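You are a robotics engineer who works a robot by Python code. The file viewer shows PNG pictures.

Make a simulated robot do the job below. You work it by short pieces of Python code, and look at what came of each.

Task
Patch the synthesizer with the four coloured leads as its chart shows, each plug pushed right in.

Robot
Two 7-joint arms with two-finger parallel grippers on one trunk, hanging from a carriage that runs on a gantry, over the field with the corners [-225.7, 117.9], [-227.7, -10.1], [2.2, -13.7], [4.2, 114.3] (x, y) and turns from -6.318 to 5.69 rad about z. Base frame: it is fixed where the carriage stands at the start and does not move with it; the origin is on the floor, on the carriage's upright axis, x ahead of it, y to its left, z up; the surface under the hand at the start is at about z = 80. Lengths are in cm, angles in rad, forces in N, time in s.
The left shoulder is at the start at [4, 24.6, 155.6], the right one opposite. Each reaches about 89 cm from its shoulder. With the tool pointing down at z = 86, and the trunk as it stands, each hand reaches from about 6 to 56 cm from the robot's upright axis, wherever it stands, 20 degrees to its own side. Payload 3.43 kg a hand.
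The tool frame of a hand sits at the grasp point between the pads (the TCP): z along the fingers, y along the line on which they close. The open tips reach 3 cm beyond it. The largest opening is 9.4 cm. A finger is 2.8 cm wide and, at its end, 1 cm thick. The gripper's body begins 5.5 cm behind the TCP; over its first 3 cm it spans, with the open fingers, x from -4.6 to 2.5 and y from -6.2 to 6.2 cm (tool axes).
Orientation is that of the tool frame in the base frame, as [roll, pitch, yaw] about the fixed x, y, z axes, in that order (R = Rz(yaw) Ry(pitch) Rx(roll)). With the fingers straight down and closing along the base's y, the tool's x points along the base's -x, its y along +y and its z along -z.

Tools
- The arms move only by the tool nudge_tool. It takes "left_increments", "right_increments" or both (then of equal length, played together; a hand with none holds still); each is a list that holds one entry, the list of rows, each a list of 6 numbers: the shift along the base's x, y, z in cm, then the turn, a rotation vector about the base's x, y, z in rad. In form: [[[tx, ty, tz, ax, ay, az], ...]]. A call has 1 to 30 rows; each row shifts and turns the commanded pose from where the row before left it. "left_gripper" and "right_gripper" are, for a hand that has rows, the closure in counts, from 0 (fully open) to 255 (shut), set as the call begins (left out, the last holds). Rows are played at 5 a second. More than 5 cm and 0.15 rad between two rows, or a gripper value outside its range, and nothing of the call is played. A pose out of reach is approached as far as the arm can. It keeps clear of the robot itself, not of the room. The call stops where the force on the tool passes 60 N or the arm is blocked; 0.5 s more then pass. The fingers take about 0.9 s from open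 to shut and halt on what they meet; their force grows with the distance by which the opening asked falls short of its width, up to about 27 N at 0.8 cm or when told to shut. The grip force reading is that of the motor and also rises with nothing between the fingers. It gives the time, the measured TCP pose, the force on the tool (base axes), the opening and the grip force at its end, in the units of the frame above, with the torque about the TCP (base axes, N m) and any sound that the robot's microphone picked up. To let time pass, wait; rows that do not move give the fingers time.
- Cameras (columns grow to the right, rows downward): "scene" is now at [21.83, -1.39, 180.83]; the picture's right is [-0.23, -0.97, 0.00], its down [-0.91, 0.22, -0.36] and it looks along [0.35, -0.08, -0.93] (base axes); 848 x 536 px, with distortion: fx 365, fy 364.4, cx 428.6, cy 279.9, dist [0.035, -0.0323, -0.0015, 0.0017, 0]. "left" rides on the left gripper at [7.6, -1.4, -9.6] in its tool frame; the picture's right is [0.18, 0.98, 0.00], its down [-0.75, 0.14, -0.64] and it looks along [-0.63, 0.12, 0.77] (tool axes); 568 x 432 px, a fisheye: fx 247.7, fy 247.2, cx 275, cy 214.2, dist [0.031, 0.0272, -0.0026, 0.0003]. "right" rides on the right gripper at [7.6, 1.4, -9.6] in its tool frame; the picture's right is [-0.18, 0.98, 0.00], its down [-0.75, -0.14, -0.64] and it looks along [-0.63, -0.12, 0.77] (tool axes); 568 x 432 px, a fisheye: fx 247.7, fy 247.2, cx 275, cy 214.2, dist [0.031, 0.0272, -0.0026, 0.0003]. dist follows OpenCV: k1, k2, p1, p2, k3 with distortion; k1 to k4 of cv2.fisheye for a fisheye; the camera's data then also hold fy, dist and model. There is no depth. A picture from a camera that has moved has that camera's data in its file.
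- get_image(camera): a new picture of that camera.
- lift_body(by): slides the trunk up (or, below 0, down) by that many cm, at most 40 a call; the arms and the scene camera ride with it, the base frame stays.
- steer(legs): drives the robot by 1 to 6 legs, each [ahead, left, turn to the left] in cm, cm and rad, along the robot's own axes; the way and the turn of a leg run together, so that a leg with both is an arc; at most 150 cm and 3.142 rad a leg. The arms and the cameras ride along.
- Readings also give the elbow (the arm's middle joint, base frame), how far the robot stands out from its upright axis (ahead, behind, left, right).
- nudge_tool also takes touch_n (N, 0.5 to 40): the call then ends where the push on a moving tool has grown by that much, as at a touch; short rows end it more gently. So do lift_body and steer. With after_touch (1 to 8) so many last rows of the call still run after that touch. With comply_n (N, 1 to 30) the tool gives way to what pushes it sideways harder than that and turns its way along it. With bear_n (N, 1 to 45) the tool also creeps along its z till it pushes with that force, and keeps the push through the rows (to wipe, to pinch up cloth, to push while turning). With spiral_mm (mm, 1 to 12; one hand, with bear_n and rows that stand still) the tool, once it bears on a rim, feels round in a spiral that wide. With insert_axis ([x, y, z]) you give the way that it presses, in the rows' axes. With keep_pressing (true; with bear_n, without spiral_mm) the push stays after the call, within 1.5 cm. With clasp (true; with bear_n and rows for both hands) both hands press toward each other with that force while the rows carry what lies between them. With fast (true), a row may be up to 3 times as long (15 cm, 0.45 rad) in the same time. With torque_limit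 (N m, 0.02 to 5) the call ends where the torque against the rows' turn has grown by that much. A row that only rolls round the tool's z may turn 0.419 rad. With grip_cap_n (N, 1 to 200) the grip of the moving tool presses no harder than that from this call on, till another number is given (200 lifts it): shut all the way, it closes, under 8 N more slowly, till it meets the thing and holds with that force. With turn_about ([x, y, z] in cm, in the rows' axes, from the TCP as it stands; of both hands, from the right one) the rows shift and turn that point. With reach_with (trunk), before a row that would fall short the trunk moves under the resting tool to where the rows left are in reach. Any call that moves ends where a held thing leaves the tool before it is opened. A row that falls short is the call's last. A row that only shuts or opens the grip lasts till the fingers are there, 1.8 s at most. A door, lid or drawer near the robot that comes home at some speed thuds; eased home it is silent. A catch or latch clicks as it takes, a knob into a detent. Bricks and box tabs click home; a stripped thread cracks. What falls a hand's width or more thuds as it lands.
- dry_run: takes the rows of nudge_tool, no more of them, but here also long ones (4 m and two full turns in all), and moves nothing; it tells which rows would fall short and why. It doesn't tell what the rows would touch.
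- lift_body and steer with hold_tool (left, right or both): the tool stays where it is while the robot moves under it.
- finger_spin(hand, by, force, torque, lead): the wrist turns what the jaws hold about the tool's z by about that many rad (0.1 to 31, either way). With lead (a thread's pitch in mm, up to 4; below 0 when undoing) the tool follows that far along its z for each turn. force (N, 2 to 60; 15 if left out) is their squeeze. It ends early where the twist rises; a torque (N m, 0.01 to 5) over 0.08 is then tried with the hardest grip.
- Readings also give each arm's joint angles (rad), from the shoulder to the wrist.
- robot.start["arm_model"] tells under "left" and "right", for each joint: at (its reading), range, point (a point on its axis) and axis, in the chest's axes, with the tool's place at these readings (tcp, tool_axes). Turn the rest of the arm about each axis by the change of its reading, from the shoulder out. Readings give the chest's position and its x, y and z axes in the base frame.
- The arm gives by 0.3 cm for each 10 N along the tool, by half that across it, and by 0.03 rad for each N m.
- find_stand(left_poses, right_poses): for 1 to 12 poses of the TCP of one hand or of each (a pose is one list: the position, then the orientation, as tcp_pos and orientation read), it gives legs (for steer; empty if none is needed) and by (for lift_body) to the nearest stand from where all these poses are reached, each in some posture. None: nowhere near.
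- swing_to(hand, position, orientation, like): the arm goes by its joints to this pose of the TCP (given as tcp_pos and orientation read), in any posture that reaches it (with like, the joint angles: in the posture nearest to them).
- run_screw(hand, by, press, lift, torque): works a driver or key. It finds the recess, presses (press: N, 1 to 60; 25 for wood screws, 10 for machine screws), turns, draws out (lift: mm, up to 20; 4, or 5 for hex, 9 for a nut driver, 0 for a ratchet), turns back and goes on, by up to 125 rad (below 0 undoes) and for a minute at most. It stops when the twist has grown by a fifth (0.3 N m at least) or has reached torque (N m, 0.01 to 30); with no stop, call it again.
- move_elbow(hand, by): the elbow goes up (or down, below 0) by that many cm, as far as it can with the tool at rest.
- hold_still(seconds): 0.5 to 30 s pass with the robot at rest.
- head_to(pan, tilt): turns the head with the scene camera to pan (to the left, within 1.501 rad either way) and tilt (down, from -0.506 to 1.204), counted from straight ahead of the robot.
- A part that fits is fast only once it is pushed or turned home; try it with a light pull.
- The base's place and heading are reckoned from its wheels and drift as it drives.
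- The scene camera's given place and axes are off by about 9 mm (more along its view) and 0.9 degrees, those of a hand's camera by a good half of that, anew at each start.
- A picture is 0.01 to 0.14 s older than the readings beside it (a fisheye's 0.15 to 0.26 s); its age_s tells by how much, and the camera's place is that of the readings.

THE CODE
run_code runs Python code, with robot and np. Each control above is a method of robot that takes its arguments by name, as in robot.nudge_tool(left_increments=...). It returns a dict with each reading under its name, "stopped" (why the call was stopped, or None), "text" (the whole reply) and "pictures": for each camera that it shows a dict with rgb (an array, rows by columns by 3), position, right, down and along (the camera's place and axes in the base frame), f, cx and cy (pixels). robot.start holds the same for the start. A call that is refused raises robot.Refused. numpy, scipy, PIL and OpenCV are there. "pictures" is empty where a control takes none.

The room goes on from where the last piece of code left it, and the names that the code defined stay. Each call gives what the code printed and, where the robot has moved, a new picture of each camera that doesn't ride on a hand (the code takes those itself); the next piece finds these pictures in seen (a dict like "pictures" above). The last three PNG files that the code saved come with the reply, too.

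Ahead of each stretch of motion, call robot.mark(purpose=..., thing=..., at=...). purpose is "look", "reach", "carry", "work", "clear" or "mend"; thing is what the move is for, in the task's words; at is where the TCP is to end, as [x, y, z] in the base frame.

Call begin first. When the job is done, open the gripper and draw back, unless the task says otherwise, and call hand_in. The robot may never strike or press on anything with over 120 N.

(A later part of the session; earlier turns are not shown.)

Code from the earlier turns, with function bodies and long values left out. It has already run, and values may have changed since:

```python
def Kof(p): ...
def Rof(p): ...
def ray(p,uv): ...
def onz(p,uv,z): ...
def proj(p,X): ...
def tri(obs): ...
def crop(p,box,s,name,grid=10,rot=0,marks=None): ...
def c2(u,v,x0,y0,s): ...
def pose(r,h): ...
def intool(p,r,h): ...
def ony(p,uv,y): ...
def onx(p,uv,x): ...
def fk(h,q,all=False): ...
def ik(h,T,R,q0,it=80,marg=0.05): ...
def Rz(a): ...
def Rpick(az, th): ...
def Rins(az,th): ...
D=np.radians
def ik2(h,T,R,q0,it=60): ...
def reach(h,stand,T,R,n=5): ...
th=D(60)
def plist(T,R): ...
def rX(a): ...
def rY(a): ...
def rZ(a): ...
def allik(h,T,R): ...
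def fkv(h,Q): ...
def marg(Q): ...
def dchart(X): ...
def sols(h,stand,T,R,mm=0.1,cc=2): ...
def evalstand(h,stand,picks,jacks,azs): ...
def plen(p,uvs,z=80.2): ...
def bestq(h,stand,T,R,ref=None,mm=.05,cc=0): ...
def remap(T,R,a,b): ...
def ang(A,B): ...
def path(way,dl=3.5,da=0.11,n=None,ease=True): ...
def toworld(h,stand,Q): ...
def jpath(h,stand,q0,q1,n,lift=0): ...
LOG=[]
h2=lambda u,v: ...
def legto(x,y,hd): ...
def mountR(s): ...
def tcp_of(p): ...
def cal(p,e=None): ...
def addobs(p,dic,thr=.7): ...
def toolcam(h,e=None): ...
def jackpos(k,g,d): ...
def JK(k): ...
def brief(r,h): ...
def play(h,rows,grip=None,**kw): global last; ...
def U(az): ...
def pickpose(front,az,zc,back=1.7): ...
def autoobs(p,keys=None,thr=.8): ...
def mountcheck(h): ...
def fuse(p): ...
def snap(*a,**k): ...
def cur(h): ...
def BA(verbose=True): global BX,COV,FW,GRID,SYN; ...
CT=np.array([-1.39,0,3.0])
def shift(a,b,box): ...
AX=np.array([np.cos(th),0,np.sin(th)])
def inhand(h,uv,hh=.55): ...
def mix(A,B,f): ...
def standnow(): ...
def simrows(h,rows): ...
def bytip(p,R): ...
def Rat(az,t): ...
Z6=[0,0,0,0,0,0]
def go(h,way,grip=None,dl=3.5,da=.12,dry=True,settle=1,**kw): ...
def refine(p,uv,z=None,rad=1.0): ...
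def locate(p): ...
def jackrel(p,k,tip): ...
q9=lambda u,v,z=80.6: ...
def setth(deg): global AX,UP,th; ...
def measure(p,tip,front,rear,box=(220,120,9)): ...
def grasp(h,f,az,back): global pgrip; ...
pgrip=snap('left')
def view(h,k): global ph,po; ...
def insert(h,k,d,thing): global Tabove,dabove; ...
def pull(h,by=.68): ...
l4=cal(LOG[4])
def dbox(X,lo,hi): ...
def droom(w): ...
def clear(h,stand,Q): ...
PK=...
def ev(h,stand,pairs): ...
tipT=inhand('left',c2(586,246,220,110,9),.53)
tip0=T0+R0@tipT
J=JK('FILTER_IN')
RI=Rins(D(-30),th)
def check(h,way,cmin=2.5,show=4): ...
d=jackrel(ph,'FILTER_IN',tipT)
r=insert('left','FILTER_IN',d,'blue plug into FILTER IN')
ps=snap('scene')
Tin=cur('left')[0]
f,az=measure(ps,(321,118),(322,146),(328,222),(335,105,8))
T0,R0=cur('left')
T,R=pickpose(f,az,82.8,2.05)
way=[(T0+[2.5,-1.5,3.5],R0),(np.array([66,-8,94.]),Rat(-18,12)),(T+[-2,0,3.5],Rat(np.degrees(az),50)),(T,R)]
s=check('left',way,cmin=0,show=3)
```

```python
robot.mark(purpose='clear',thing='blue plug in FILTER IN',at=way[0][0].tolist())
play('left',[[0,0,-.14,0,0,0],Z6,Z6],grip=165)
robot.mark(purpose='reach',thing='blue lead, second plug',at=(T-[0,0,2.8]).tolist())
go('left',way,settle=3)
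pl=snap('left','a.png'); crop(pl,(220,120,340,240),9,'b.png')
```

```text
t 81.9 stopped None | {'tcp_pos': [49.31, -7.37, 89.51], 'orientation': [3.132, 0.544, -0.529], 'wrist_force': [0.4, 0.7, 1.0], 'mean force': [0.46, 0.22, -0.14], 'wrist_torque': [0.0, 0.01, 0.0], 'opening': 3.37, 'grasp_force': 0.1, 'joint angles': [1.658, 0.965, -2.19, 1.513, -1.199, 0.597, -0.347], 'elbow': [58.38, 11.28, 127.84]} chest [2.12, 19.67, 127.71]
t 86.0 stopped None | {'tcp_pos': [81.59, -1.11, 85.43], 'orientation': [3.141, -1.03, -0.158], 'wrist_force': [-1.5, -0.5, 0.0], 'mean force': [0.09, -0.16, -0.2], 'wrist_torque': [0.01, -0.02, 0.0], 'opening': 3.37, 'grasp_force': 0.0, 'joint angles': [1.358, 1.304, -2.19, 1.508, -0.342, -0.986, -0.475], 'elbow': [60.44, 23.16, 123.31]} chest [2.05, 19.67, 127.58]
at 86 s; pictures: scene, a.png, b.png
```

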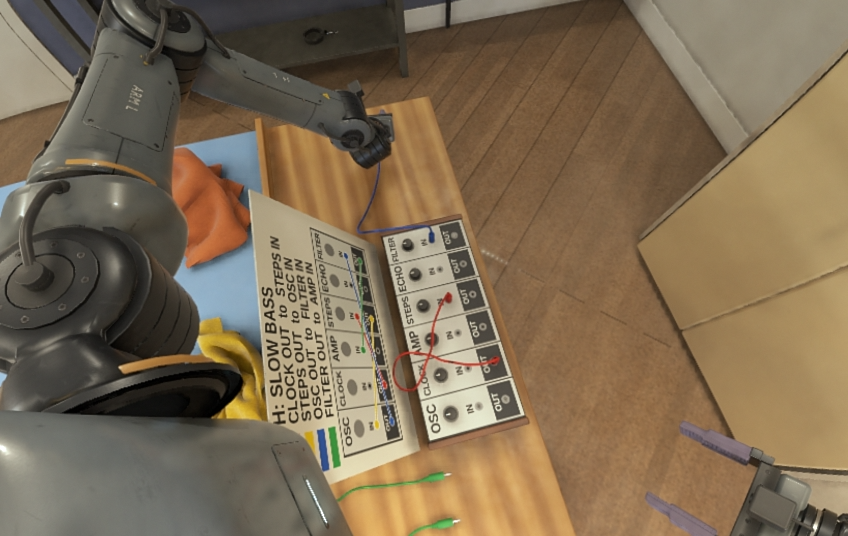

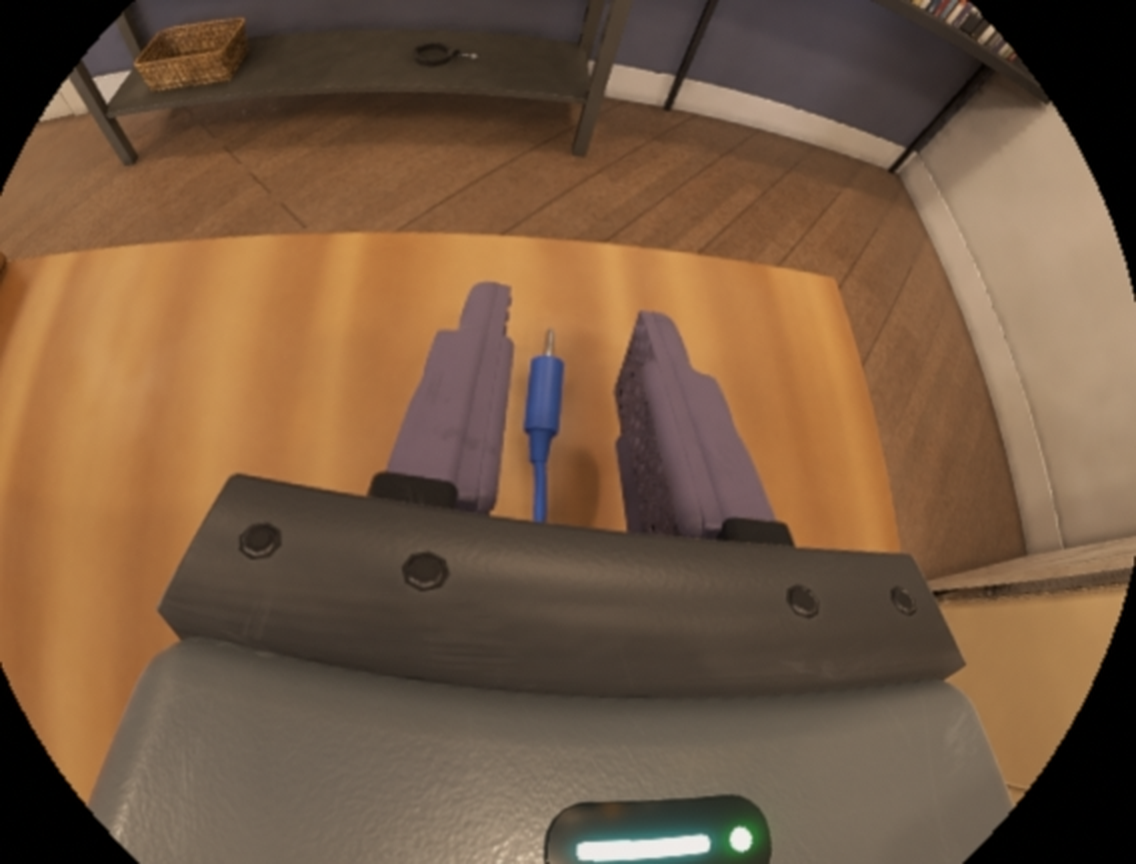

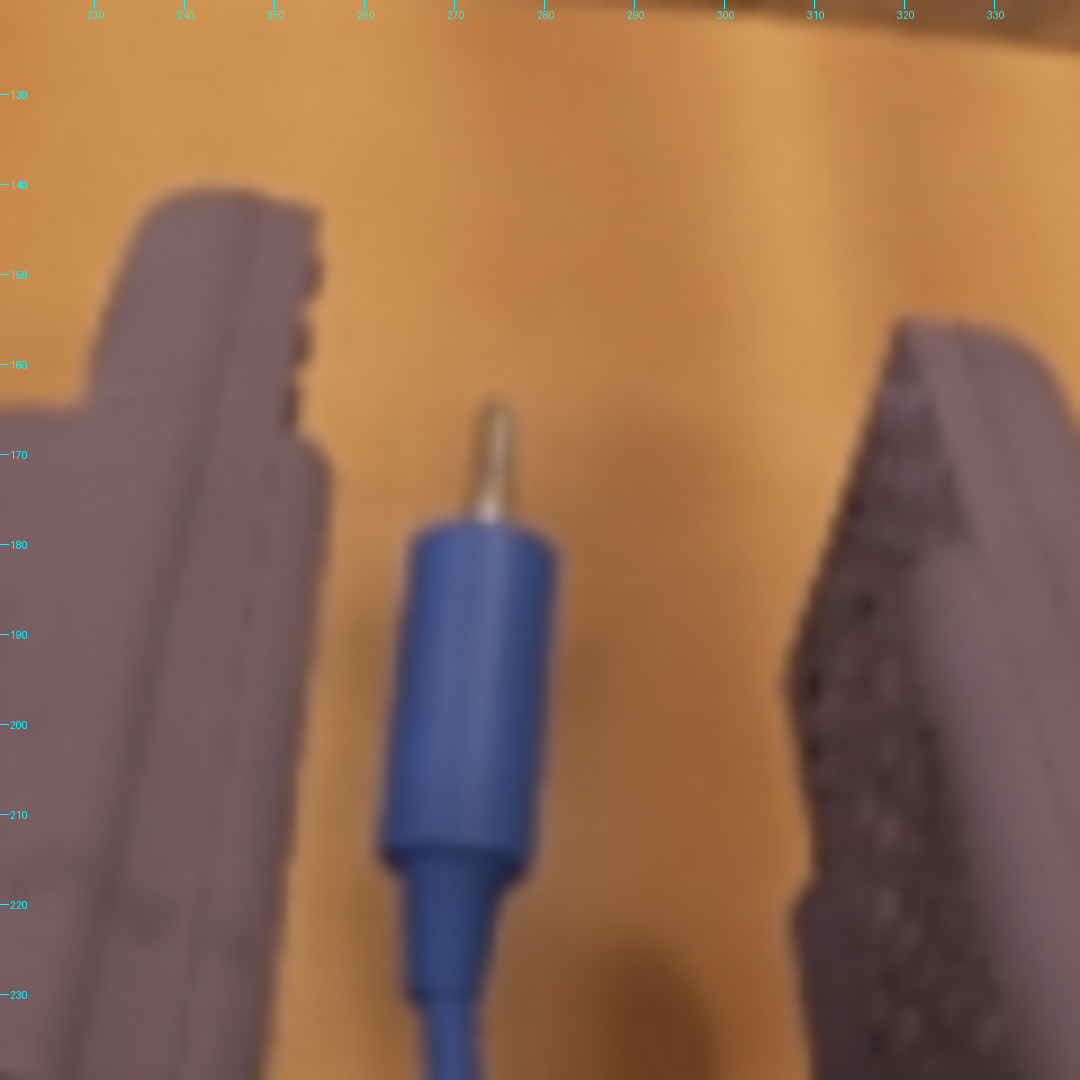

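```python
f,az=measure(pl,(497,399),(484,547),(455,858))
grasp('left',f,az,2.05)
crop(pgrip,(220,110,340,230),9,'b.png')
T0,R0=cur('left'); tip0=T0+R0@tipT; J=JK('OSC_OUT'); RI=Rins(D(-63),th)
mk=lambda:[bytip(tip0+[-2,0,5],Rat(-10,50)),bytip([64,-1,96],Rat(-20,5)),bytip([42,-1,99],Rat(-35,-22)),bytip([19,-3,97],Rat(-55,-31)),bytip(J+[0,0.5,5],RI),bytip(J+[0,0,1.0],RI)]
s=check('left',mk())
```

```text
front [85.202 -1.59  80.61 ] az -7.8 barrel 2.57 pin 1.35
t 88.7 stopped stopped in row 11 (left hand): the force on the tool changed by as much as was asked; the commanded pose now lies on the row's line, as far along as the tool got | {'tcp_pos': [81.2, -0.84, 82.81], 'orientation': [3.14, -1.031, -0.13], 'wrist_force': [-0.3, 0.1, 1.4], 'wrist_torque': [0.0, -0.01, -0.01], 'opening': 3.38, 'grasp_force': 0.1, 'joint angles': [1.271, 1.234, -2.169, 1.436, -0.353, -0.99, -0.387], 'elbow': [60.42, 21.34, 121.76]} chest [2.05, 19.68, 127.57]
   >> stopped in row 11 (left hand): the force on the tool changed by as much as was asked; the commanded pose now lies on the row's line, as far along as the tool got
corner [83.194 -1.103 80.114]
t 89.5 stopped None | {'tcp_pos': [81.4, -0.97, 82.76], 'orientation': [3.14, -1.033, -0.13], 'wrist_force': [-0.6, -0.4, 0.5], 'mean force': [-0.03, -0.11, 0.33], 'wrist_torque': [-0.05, -0.03, 0.03], 'opening': 1.05, 'grasp_force': 27.0, 'joint angles': [1.271, 1.234, -2.169, 1.433, -0.351, -0.986, -0.389], 'elbow': [60.42, 21.34, 121.76]} chest [2.06, 19.67, 127.58]
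corner [83.37  -1.245 80.088] tilt 59.12036800569013
30
[[  1.31   1.28  -2.16   1.48  -0.38  -0.96  -0.42   0.     7.79  60.37  22.55 122.8 ]
 [  1.58   1.52  -1.95   1.74  -0.96  -0.67  -0.43   0.    12.55  60.17  29.54 126.47]
 [  1.76   1.53  -1.82   1.86  -1.45  -0.27  -0.3    0.    15.66  60.17  29.61 127.69]
 [  2.47   1.34  -2.55   2.    -1.45   0.2   -0.19   0.09  18.13  60.11  26.08 133.47]
 [  2.35   1.13  -2.45   2.14  -1.3    0.55  -0.03   0.    19.78  59.12  20.21 137.35]
 [  2.15   0.83  -2.25   2.26  -1.04   0.61   0.27   0.    18.6   55.56  10.06 139.56]
 [  1.98   0.48  -2.12   2.14  -0.9    0.64   0.36   0.    14.97  48.41  -0.28 138.53]
 [  1.8    0.16  -2.21   1.74  -0.86   0.66   0.16   0.    11.76  39.95  -7.27 133.41]]
[  1.77   0.15  -2.23   1.72  -0.85   0.65   0.15   0.    11.68  39.65  -7.56 132.51]
Traceback (most recent call last):
  File "code54", line 7, in <module>
    s=check('left',mk())
  File "code50", line 6, in check
    rows=path([cur(h)]+way); s=simrows(h,rows); print(len(rows)); print(s[::show].round(2),s[-1].round(2),sep='\n'); assert s[:,8].min()>cmin and s[:,7].max()<.01,(s[:,8].min(),s[:,7].max()); return s
                                                                                                                            ^^^^^^^^^^^^^^^^^^^^^^^^^^^^^^^^^^^^^^
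AssertionError: (np.float64(7.789069918181038), np.float64(0.1473349243443379))
at 90 s; pictures: scene, b.png
```

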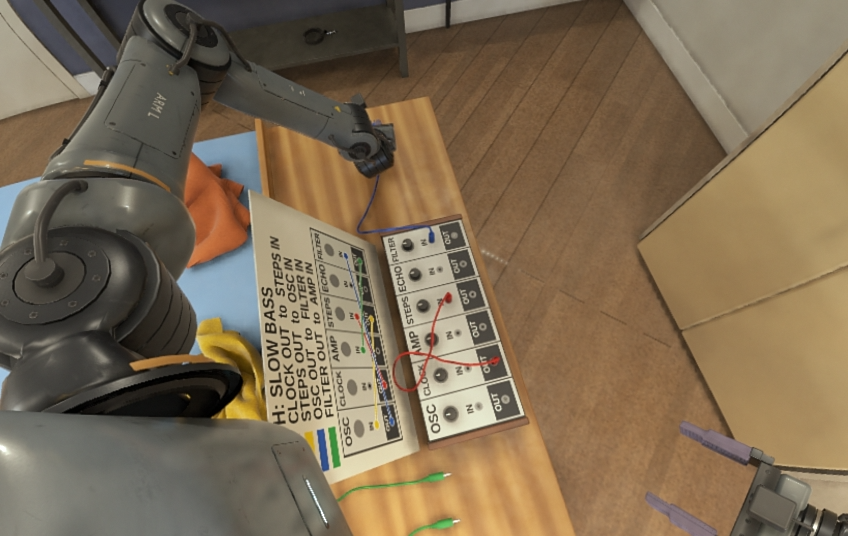

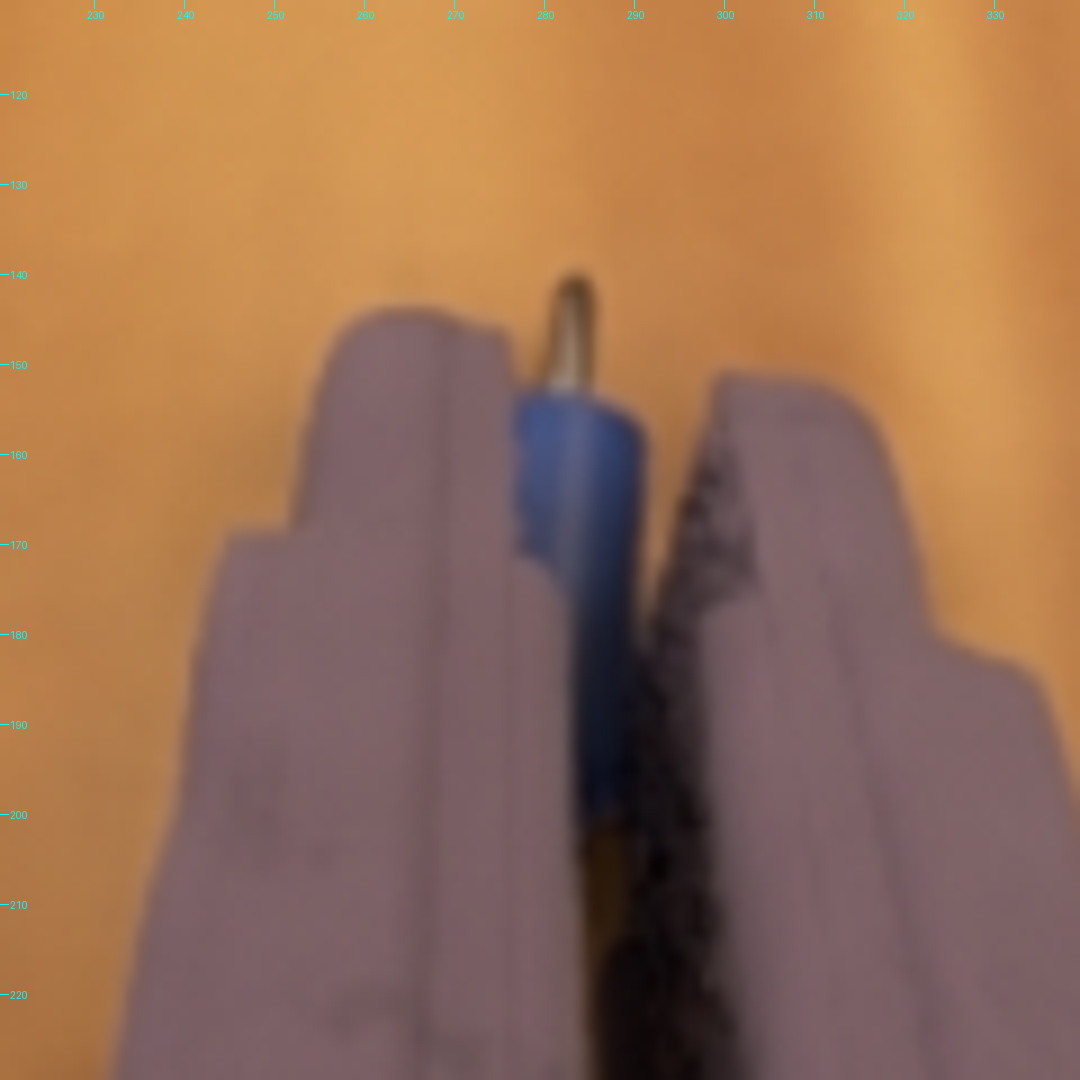

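```python
tipT=inhand('left',c2(577,270,220,110,9),.53); print(tipT,(tipT-CT)@AX); tip0=T0+R0@tipT
for t1,t2 in [(30,-5),(35,5)]:
    way=[bytip(tip0+[-2,0,5],Rat(-10,54)),bytip([64,-2,95],Rat(-15,t1)),bytip([42,-1,98.5],Rat(-28,t2)),bytip([19,-3,97],Rat(-55,-29)),bytip(J+[0,0.5,5],RI),bytip(J+[0,0,1.0],RI)]
    try: s=check('left',way,show=3); print(marg(s[:,:7]).min()); print(robot.dry_run(left_increments=[path([cur('left')]+way,n=28).tolist()+[[0,0,-3,0,0,0]]])['text']); break
    except AssertionError as e: print(e)
```

```text
[ 0.778 -0.036  5.579] 3.3269401165657193
29
[[  1.31   1.28  -2.17   1.48  -0.37  -0.98  -0.42   0.     7.67  60.36  22.45 122.72]
 [  1.49   1.48  -2.05   1.75  -0.7   -0.92  -0.44   0.     9.71  60.31  28.48 125.71]
 [  1.62   1.51  -1.92   1.99  -1.22  -0.8   -0.11   0.    12.36  60.23  29.22 126.74]
 [  2.24   1.4   -2.44   2.22  -1.45  -0.52   0.21   0.    16.29  60.46  26.49 130.62]
 [  2.41   1.29  -2.48   2.33  -1.44  -0.12   0.26   0.    18.42  60.04  24.65 134.27]
 [  2.39   1.19  -2.39   2.39  -1.33   0.21   0.31   0.    19.46  59.46  21.93 136.63]
 [  2.24   0.93  -2.27   2.41  -1.12   0.39   0.41   0.    19.59  56.93  13.73 139.74]
 [  2.07   0.63  -2.15   2.29  -0.95   0.52   0.45   0.    16.56  51.88   4.17 139.8 ]
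 [  1.93   0.36  -2.12   2.02  -0.9    0.63   0.33   0.    13.71  45.38  -3.08 137.63]
 [  1.79   0.16  -2.21   1.74  -0.86   0.66   0.16   0.    11.75  39.91  -7.33 133.18]]
[  1.77   0.15  -2.23   1.71  -0.85   0.64   0.15   0.    11.67  39.6   -7.61 132.29]
0.020000000000000018
every row is in reach
at 90 s; pictures: scene
```

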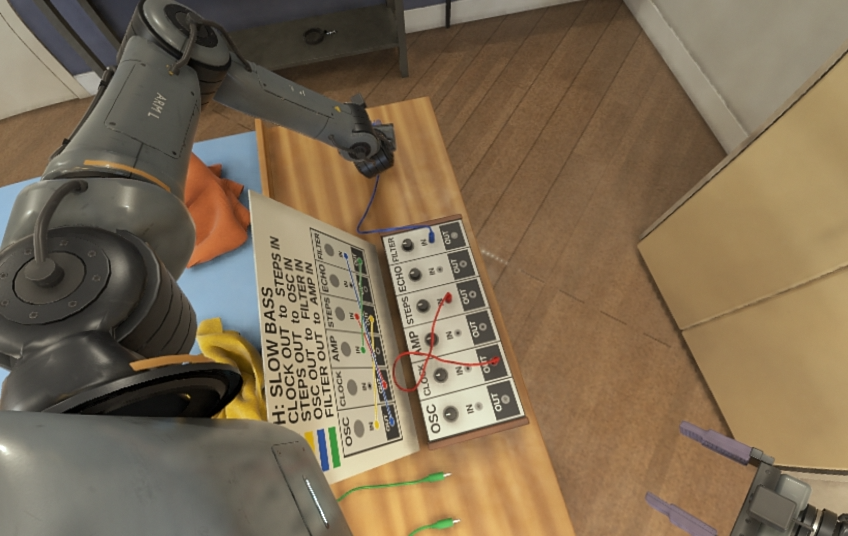

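```python
robot.mark(purpose='carry',thing='blue lead, second plug to OSC OUT',at=way[-1][0].tolist())
go('left',way,settle=0); last=robot.hold_still(seconds=.5); view('left','OSC_OUT')
```

```text
t 95.9 stopped None | {'tcp_pos': [15.15, -12.28, 91.61], 'orientation': [-3.142, 0.544, -1.098], 'wrist_force': [0.1, 0.1, 0.4], 'wrist_torque': [-0.04, 0.01, 0.0], 'opening': 1.05, 'grasp_force': 27.2, 'joint angles': [1.74, 0.159, -2.196, 1.703, -0.89, 0.632, 0.131], 'elbow': [39.88, -7.68, 131.54]} chest [2.0, 19.69, 127.53]
by readings [ 0.11  -0.052 -0.954]
at 97 s; pictures: scene, a.png, b.png, c.png
```

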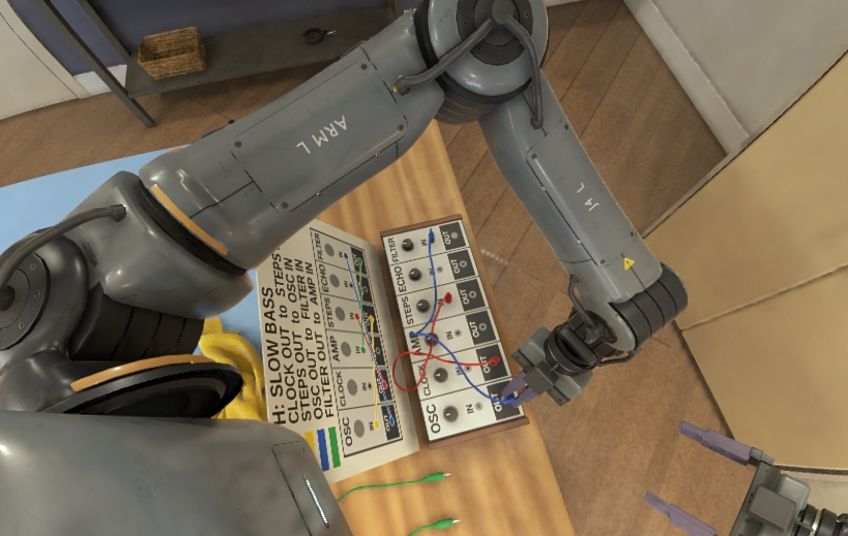

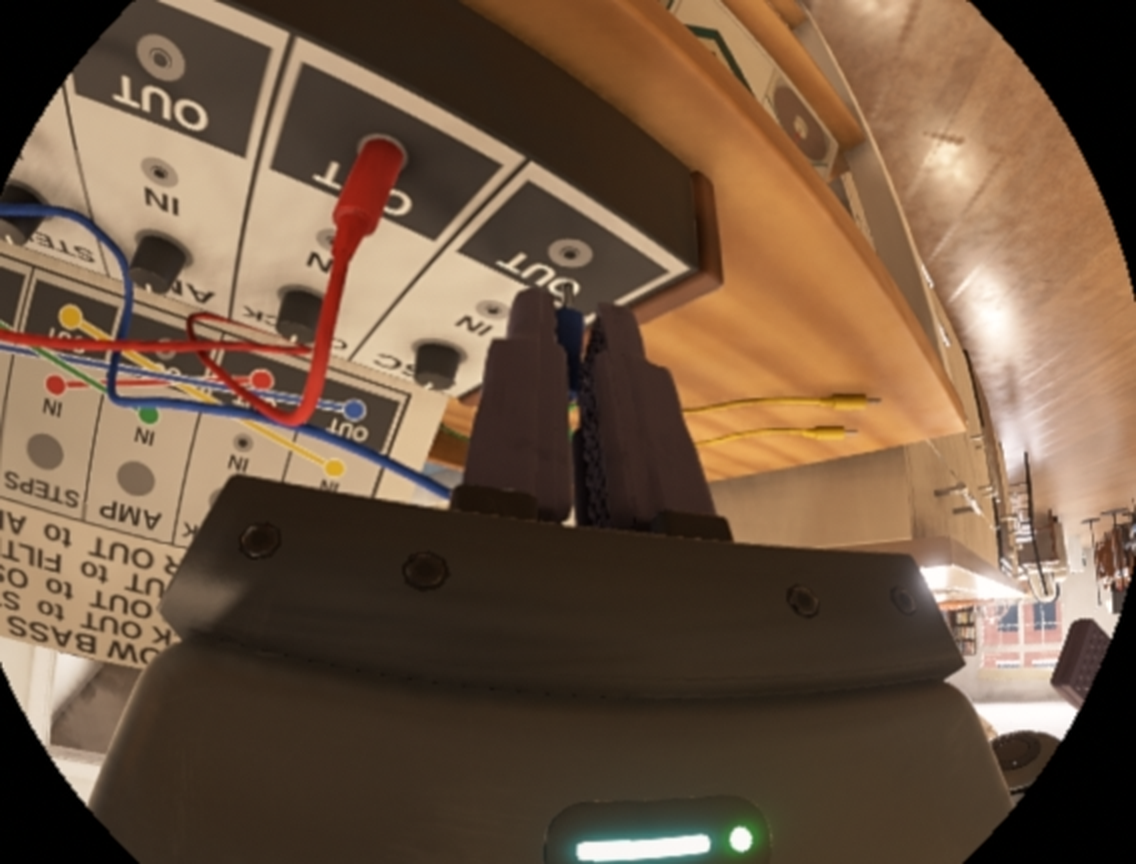

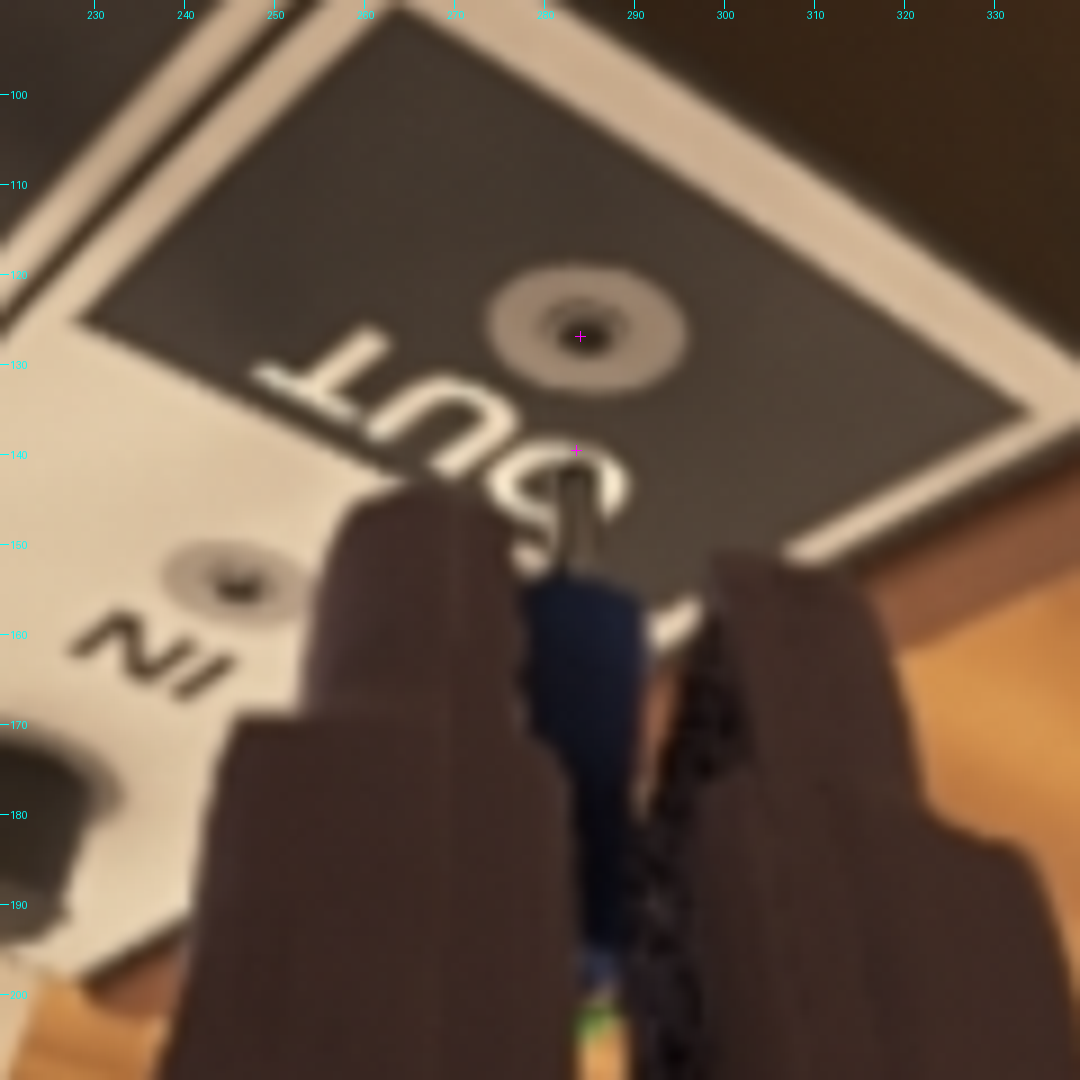

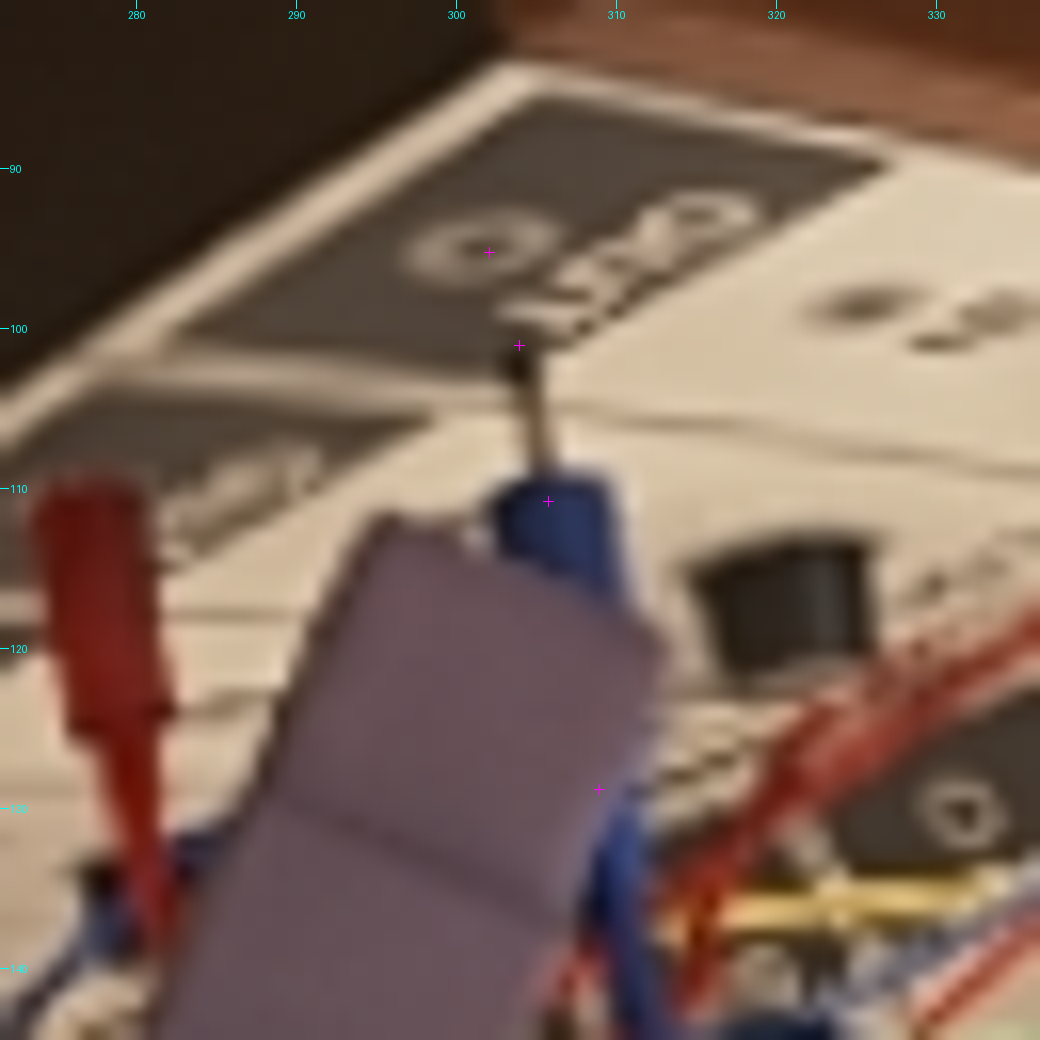

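```python
autoobs(ph,['OSC_OUT','AMP_IN','AMP_OUT'])
d=jackrel(ph,'OSC_OUT',tipT); print(d)
u=proj(cal(po),J).astype(int); c=cal(po); pj=onz(c,c2(480,247,u[0]-30,u[1]-15,16),J[2]); rr_=ray(c,c2(535,430,u[0]-30,u[1]-15,16)); n=np.array([-rr_[1],rr_[0],0]); n/=np.linalg.norm(n)
side=(pj-c['position'])@n; print('side view: jack - pin along',n,side,'left cam',d@n)
d=d+.5*n*np.clip(side-d@n,-.15,.15)
r=insert('left','OSC_OUT',d,'blue plug into OSC OUT')
if 'snap' in r['text'] and not r['stopped']: pull('left',.72)
view('left','OSC_OUT')
```

```text
42 OSC_OUT [284.6 126.4] [ 0.6 -0.5] 0.99  | 42 AMP_IN [79.2 85.8] [ 0.1 -0.6] 0.98  | 42 AMP_OUT [80.  28.7] [ 0.5 -0.8] 0.98  | 
locate [-0.016 -0.049 -0.017 -0.     0.     0.   ] rms 0.07 3
[ 0.098 -0.1   -0.972]
side view: jack - pin along [-0.668  0.744  0.   ] -0.18048246003191384 left cam -0.13954660982288125
t 100.2 stopped None | {'tcp_pos': [15.32, -12.41, 89.16], 'orientation': [-3.14, 0.559, -1.101], 'wrist_force': [0.6, 2.7, 17.6], 'mean force': [0.33, 3.07, 17.39], 'wrist_torque': [0.36, 0.12, -0.02], 'opening': 1.05, 'grasp_force': 26.7, 'joint angles': [1.688, 0.134, -2.224, 1.646, -0.88, 0.628, 0.094], 'elbow': [39.04, -8.11, 129.78]} chest [2.03, 19.66, 127.54]
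   >> heard: snap
depth [-0.058  0.033  1.486]
t 101.2 stopped None | {'tcp_pos': [15.34, -12.42, 89.07], 'orientation': [3.14, 0.543, -1.1], 'wrist_force': [-0.1, -0.3, 0.0], 'mean force': [-0.42, -0.12, -0.04], 'wrist_torque': [0.02, -0.01, -0.01], 'opening': 1.05, 'grasp_force': 27.1, 'joint angles': [1.691, 0.141, -2.22, 1.66, -0.878, 0.607, 0.103], 'elbow': [39.52, -7.83, 129.65]} chest [2.0, 19.68, 127.52]
moved [-0.026  0.035 -0.008]
by readings [-0.037  0.067  1.515]
at 101 s; pictures: scene, a.png, b.png, c.png
```

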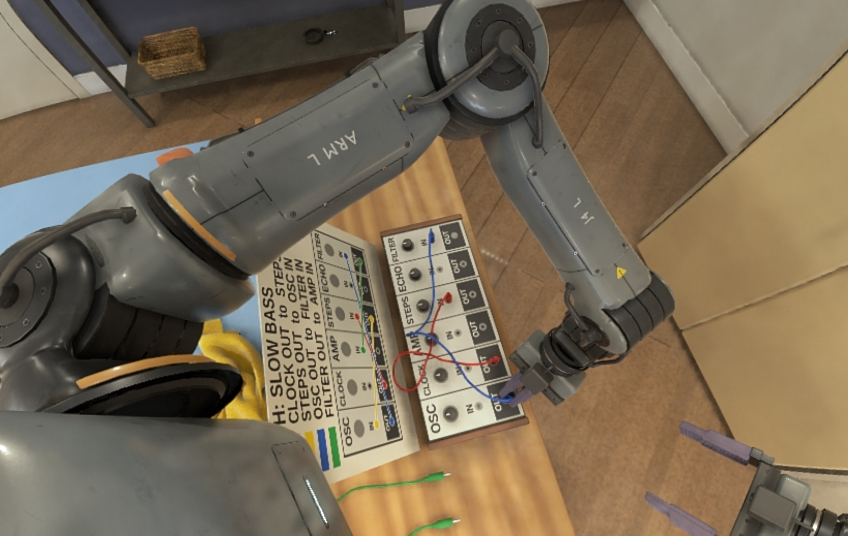

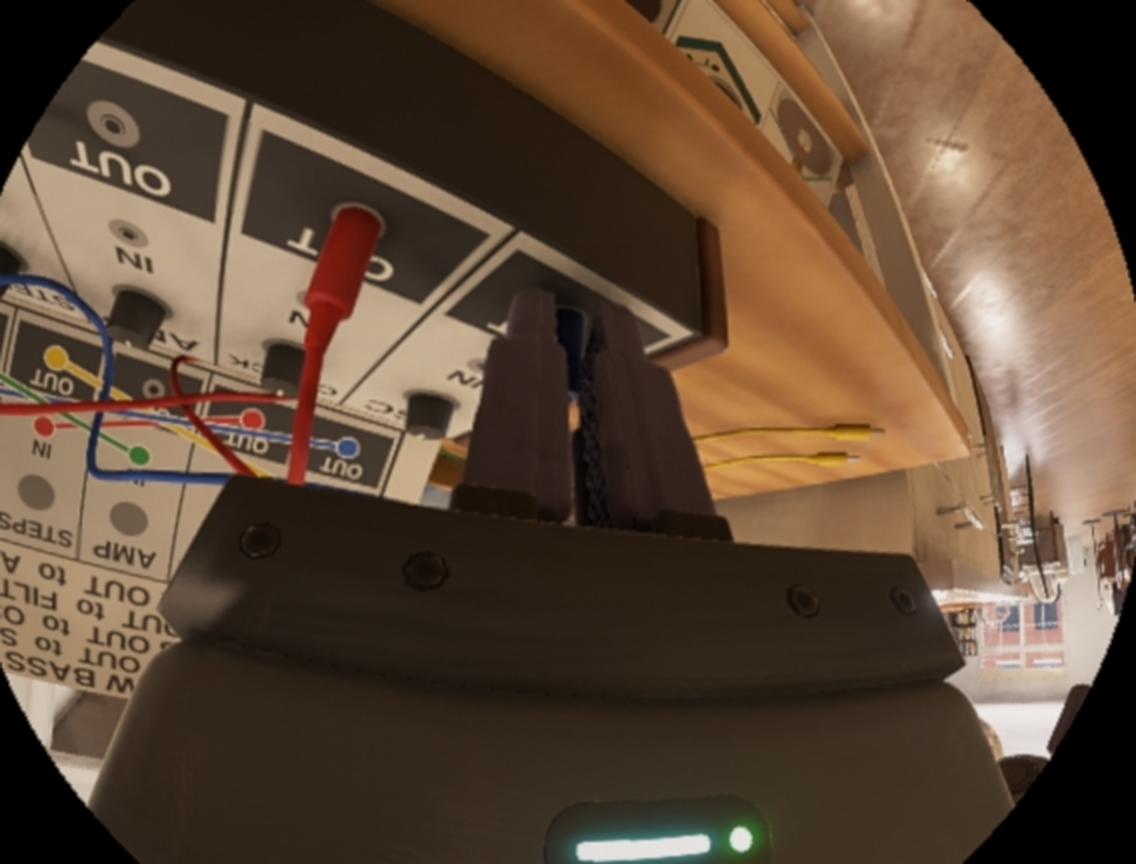

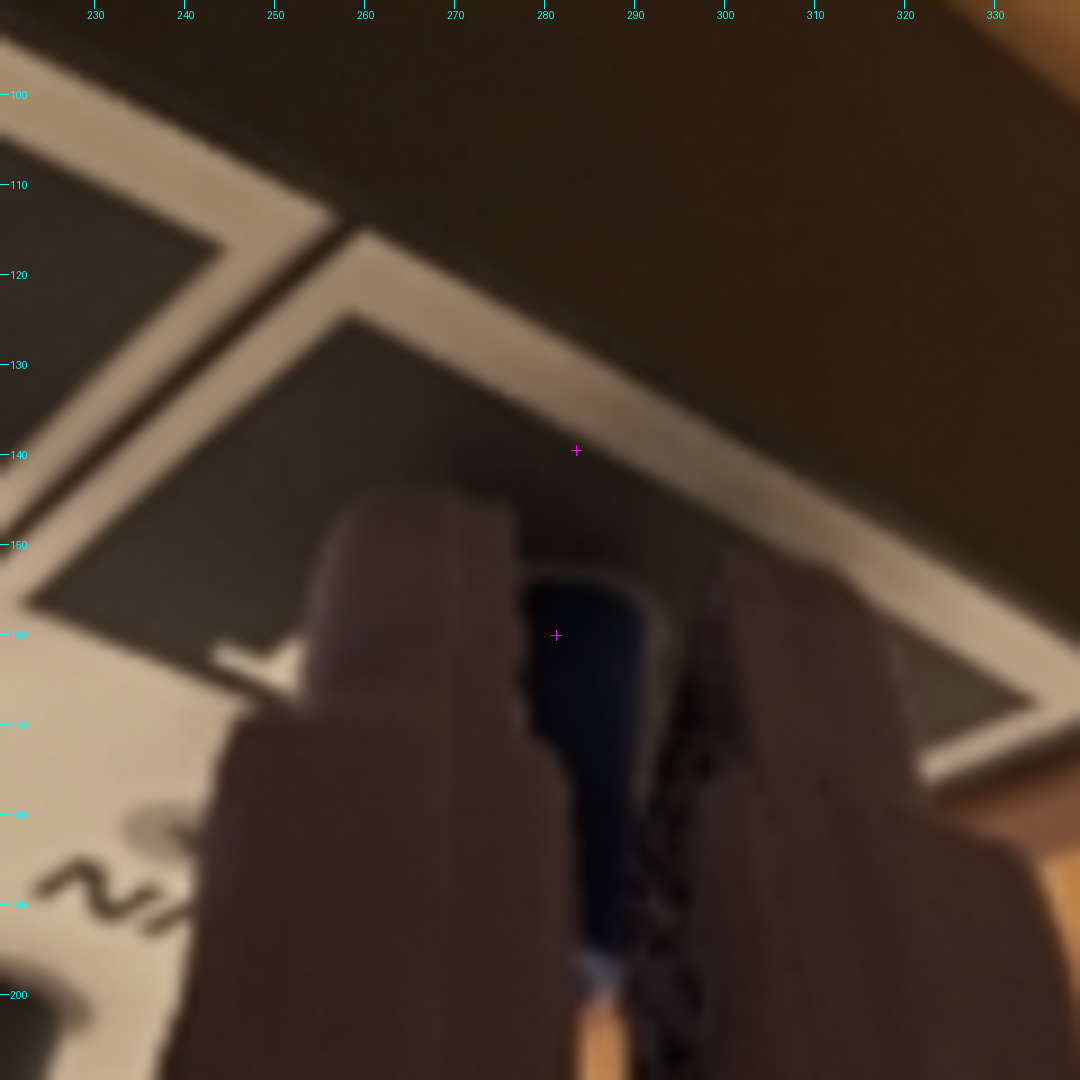

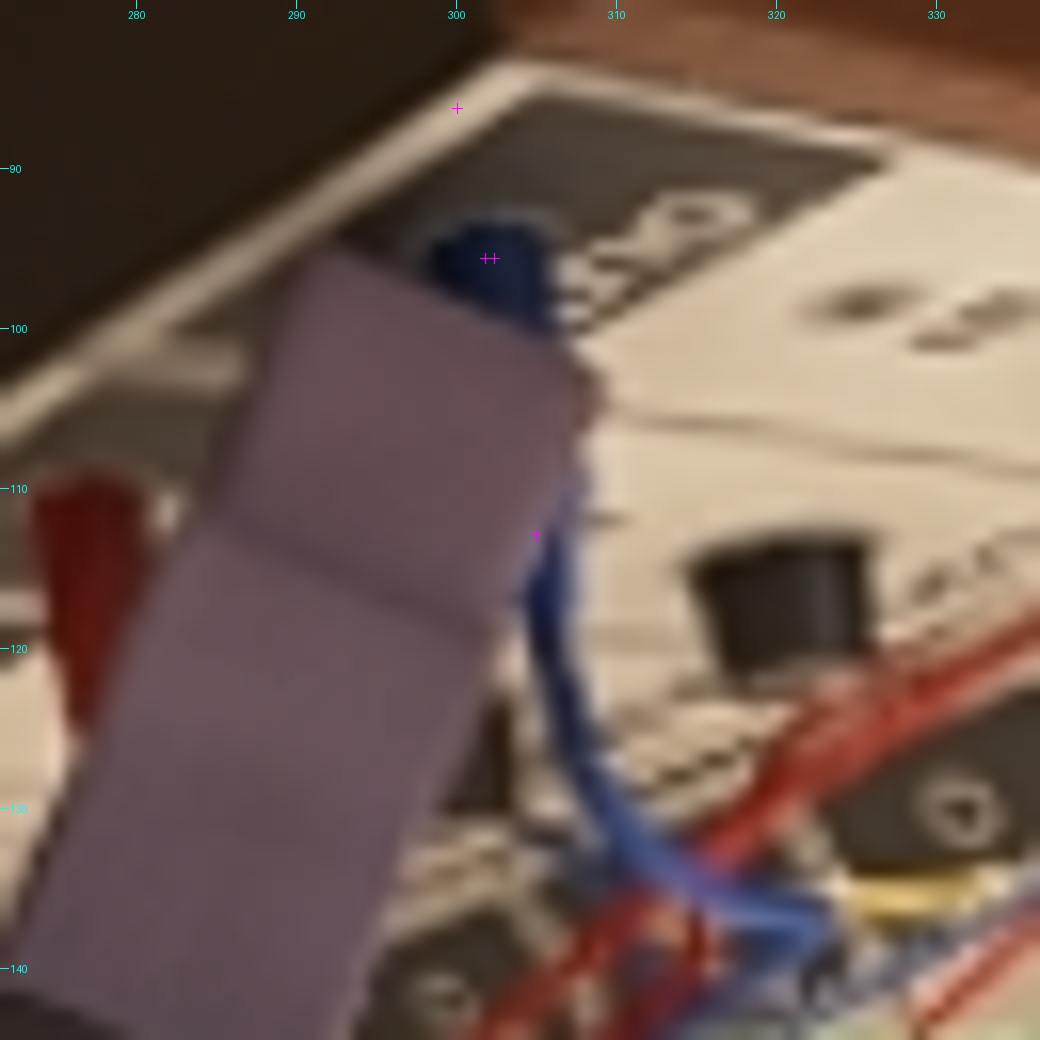

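```python
Tin=cur('left')[0]; play('left',[[0,0,.13,0,0,0],Z6,Z6,Z6]); print(cur('left')[0]-Tin)
c=cal(ph)
for nm,o in dict(y1f=[(c,h2(869,431)),(l4,c2(216,234,440,150,8)),(cal(LOG[1]),h2(1014,592))],y2f=[(c,h2(847,459)),(l4,c2(318,306,440,150,8)),(cal(LOG[1]),h2(1018,637))]).items(): print(nm,tri(o))
print('counter corner',tri([(cal(LOG[42]),h2(938,538)),(l4,c2(522,68,440,150,8))]))
JA=dict(OSC_IN=[160,180,-165],AMP_IN=[-105,-90,-75],STEPS_OUT=[-140,-110,-80,-50],FILTER_OUT=[-150,-130,-100,-70,-40,-10])
pairs=[('y1','OSC_IN'),('y2r','STEPS_OUT'),('g1','AMP_IN'),('g2r','FILTER_OUT')]
Wt=np.array([1,1,1,1,.7,.7,.5])
def chain(h,stand,q0=None):
    layers=[]
    for pk,jk in pairs:
        Qp=sols(h,stand,*PK[pk],mm=.12); layers.append((Qp,[pk]*len(Qp)))
        Qs=[sols(h,stand,*bytip(JK(jk)-[0,0,1.5],Rins(D(a),th)),mm=.12) for a in JA[jk]]
        layers.append((np.vstack(Qs),sum([[jk+str(a)]*len(q) for a,q in zip(JA[jk],Qs)],[])))
        if not len(Qp) or not len(layers[-1][0]): return None
    nc=lambda Q:0.3/np.minimum(marg(Q),.45)+1.5/np.clip(clear(h,stand,Q),1,5)
    cost=nc(layers[0][0])+(0 if q0 is None else np.linalg.norm((layers[0][0]-q0)*Wt,axis=1)); bp=[]
    for a,b in zip(layers[:-1],layers[1:]):
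        M=cost[:,None]+np.linalg.norm((a[0][:,None]-b[0][None])*Wt,axis=-1); bp.append(M.argmin(0)); cost=M.min(0)+nc(b[0])
    i=cost.argmin(); c_=cost[i]; idx=[i]
    for b in bp[::-1]: i=b[i]; idx.append(i)
    return c_,[(l[1][i],l[0][i]) for l,i in zip(layers,idx[::-1])]
res=[]
for h,hds in [('left',range(-160,21,15)),('right',range(-70,81,15))]:
    for hd in hds:
        for x in [2,-10,-20,-30]:
            for y in [-12,0,12,24,36]:
                for z in [144,150,156]:
                    e=chain(h,(x,y,D(hd),z),np.array(last[h+'_joint angles']))
                    if e: res.append((round(e[0]+abs(hd+72)/100+np.hypot(x-2,y-20)/60,1),h,x,y,hd,z,e[1]))
res.sort(key=lambda a:a[0])
for a in res[:12]: print(a[:6])
for a in res[:3]:
    print(a[:6])
    for n_,q in a[6]:
        s_=(a[2],a[3],D(a[4]),a[5]); print('  ',n_,q.round(2),marg(q).round(2),clear(a[1],s_,q[None]).round(1),toworld(a[1],s_,q)[0][0,1].round(0))
```

```text
t 102.1 stopped None | {'tcp_pos': [15.33, -12.41, 89.08], 'orientation': [3.14, 0.539, -1.1], 'wrist_force': [-0.1, -0.8, -4.0], 'mean force': [-0.32, -0.44, -3.78], 'wrist_torque': [-0.12, -0.04, 0.0], 'opening': 1.05, 'grasp_force': 27.1, 'joint angles': [1.693, 0.141, -2.218, 1.663, -0.878, 0.604, 0.105], 'elbow': [39.26, -7.93, 129.77]} chest [2.0, 19.68, 127.52]
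[ 0.073  0.007 -0.058]
y1f (array([-14.605,  -9.798,  80.928]), [0.36, 0.17, 0.19])
y2f (array([-20.408,  -5.611,  80.808]), [0.24, 0.0, 0.24])
counter corner (array([-31.089, -11.066,  89.759]), [0.41, 0.41])
(np.float64(20.9), 'right', 2, 36, -10, 156)
(np.float64(21.2), 'right', 2, 24, -25, 156)
(np.float64(21.4), 'right', 2, 24, -10, 156)
(np.float64(21.4), 'right', -10, 24, 5, 156)
(np.float64(21.4), 'right', -10, 36, 20, 156)
(np.float64(21.5), 'right', 2, 36, 5, 156)
(np.float64(21.6), 'right', -10, 36, 35, 156)
(np.float64(21.9), 'right', 2, 36, 20, 156)
(np.float64(22.0), 'right', 2, 24, 5, 156)
(np.float64(22.1), 'right', -10, 24, 20, 156)
(np.float64(22.1), 'right', -20, 24, 20, 156)
(np.float64(22.2), 'left', 2, 36, -145, 156)
(np.float64(20.9), 'right', 2, 36, -10, 156)
   y1 [-0.25  0.59 -1.12  1.03 -0.38 -1.4   0.4 ] 0.61 [11.9] [ -7.  -4. 127.]
   OSC_IN160 [-0.61  0.86 -0.68  1.64  0.42 -0.4   1.01] 0.54 [18.8] [-14. -11. 135.]
   y2r [-0.42  0.47 -0.59  0.95 -0.68 -1.3   0.62] 0.7 [12.6] [-11.  -1. 127.]
   STEPS_OUT-140 [ 0.14  0.85 -0.71  1.03 -0.61  0.14  0.3 ] 0.85 [18.6] [  3. -14. 133.]
   g1 [ 0.12  0.3  -1.95  0.98  0.37 -1.68 -0.35] 0.33 [3.8] [  3.   3. 123.]
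   AMP_IN-105 [ 0.72  0.95 -1.88  1.13 -0.27  0.46  0.35] 0.68 [19.6] [ 11. -17. 139.]
   g2r [ 0.43  0.38 -2.13  0.73 -1.05  0.35  2.05] 0.42 [5.3] [ 12.  -1. 126.]
   FILTER_OUT-150 [ 0.79  0.68 -1.88  0.72 -0.07  0.35  1.2 ] 0.69 [16.3] [ 17. -11. 135.]
(np.float64(21.2), 'right', 2, 24, -25, 156)
   y1 [-0.08  0.43 -1.35  1.03 -0.42 -1.61  0.4 ] 0.4 [12.2] [-11.  -9. 124.]
   OSC_IN160 [-0.34  0.68 -0.98  1.67  0.5  -0.57  0.7 ] 0.81 [16.3] [-20. -14. 129.]
   y2r [-0.35  0.37 -0.83  1.06 -0.27 -1.57  0.3 ] 0.44 [11.7] [-17.  -5. 125.]
   STEPS_OUT-140 [ 0.28  0.55 -0.8   1.11 -0.69 -0.2   0.2 ] 0.78 [14.5] [ -2. -19. 128.]
   g1 [ 0.12 -0.03 -2.1   0.72  0.23 -1.7  -0.35] 0.31 [3.8] [ -1.   2. 122.]
   AMP_IN-105 [ 0.33  0.51 -0.81  1.05 -1.02 -0.2  -0.28] 0.45 [14.] [ -0. -18. 128.]
   g2r [-0.1   0.06 -0.23  0.68 -1.05 -1.57  1.  ] 0.42 [5.] [ -6.  -1. 122.]
   FILTER_OUT-150 [ 0.46  0.09 -0.18  0.57 -0.62 -0.5  -0.35] 0.49 [8.] [ 10. -10. 127.]
(np.float64(21.4), 'right', 2, 24, -10, 156)
   y1 [-0.27  0.4  -1.16  1.03 -0.29 -1.56  0.4 ] 0.44 [12.] [ -7. -10. 125.]
   OSC_IN160 [-0.59  0.64 -0.82  1.68  0.65 -0.5   0.74] 0.57 [15.8] [-15. -17. 131.]
   y2r [-0.52  0.29 -0.64  1.05 -0.12 -1.48  0.25] 0.53 [10.5] [-14.  -6. 126.]
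   STEPS_OUT-140 [-0.02  0.76 -0.64  1.33 -0.52 -0.14  0.35] 0.95 [17.6] [ -0. -23. 130.]
   g1 [ 0.03 -0.01 -1.93  0.69  0.4  -1.71 -0.4 ] 0.3 [4.1] [  2.   2. 122.]
   AMP_IN-90 [ 0.74  0.84 -1.84  1.29 -0.44  0.25  0.2 ] 0.73 [18.2] [ 13. -27. 137.]
   g2r [ 0.4   0.23 -2.09  0.79 -1.05  0.26  2.25] 0.42 [5.9] [ 12.  -8. 124.]
   FILTER_OUT-130 [ 0.85  0.61 -1.91  0.87 -0.19  0.31  0.95] 0.65 [15.4] [ 20. -21. 136.]
at 102 s; pictures: scene
```

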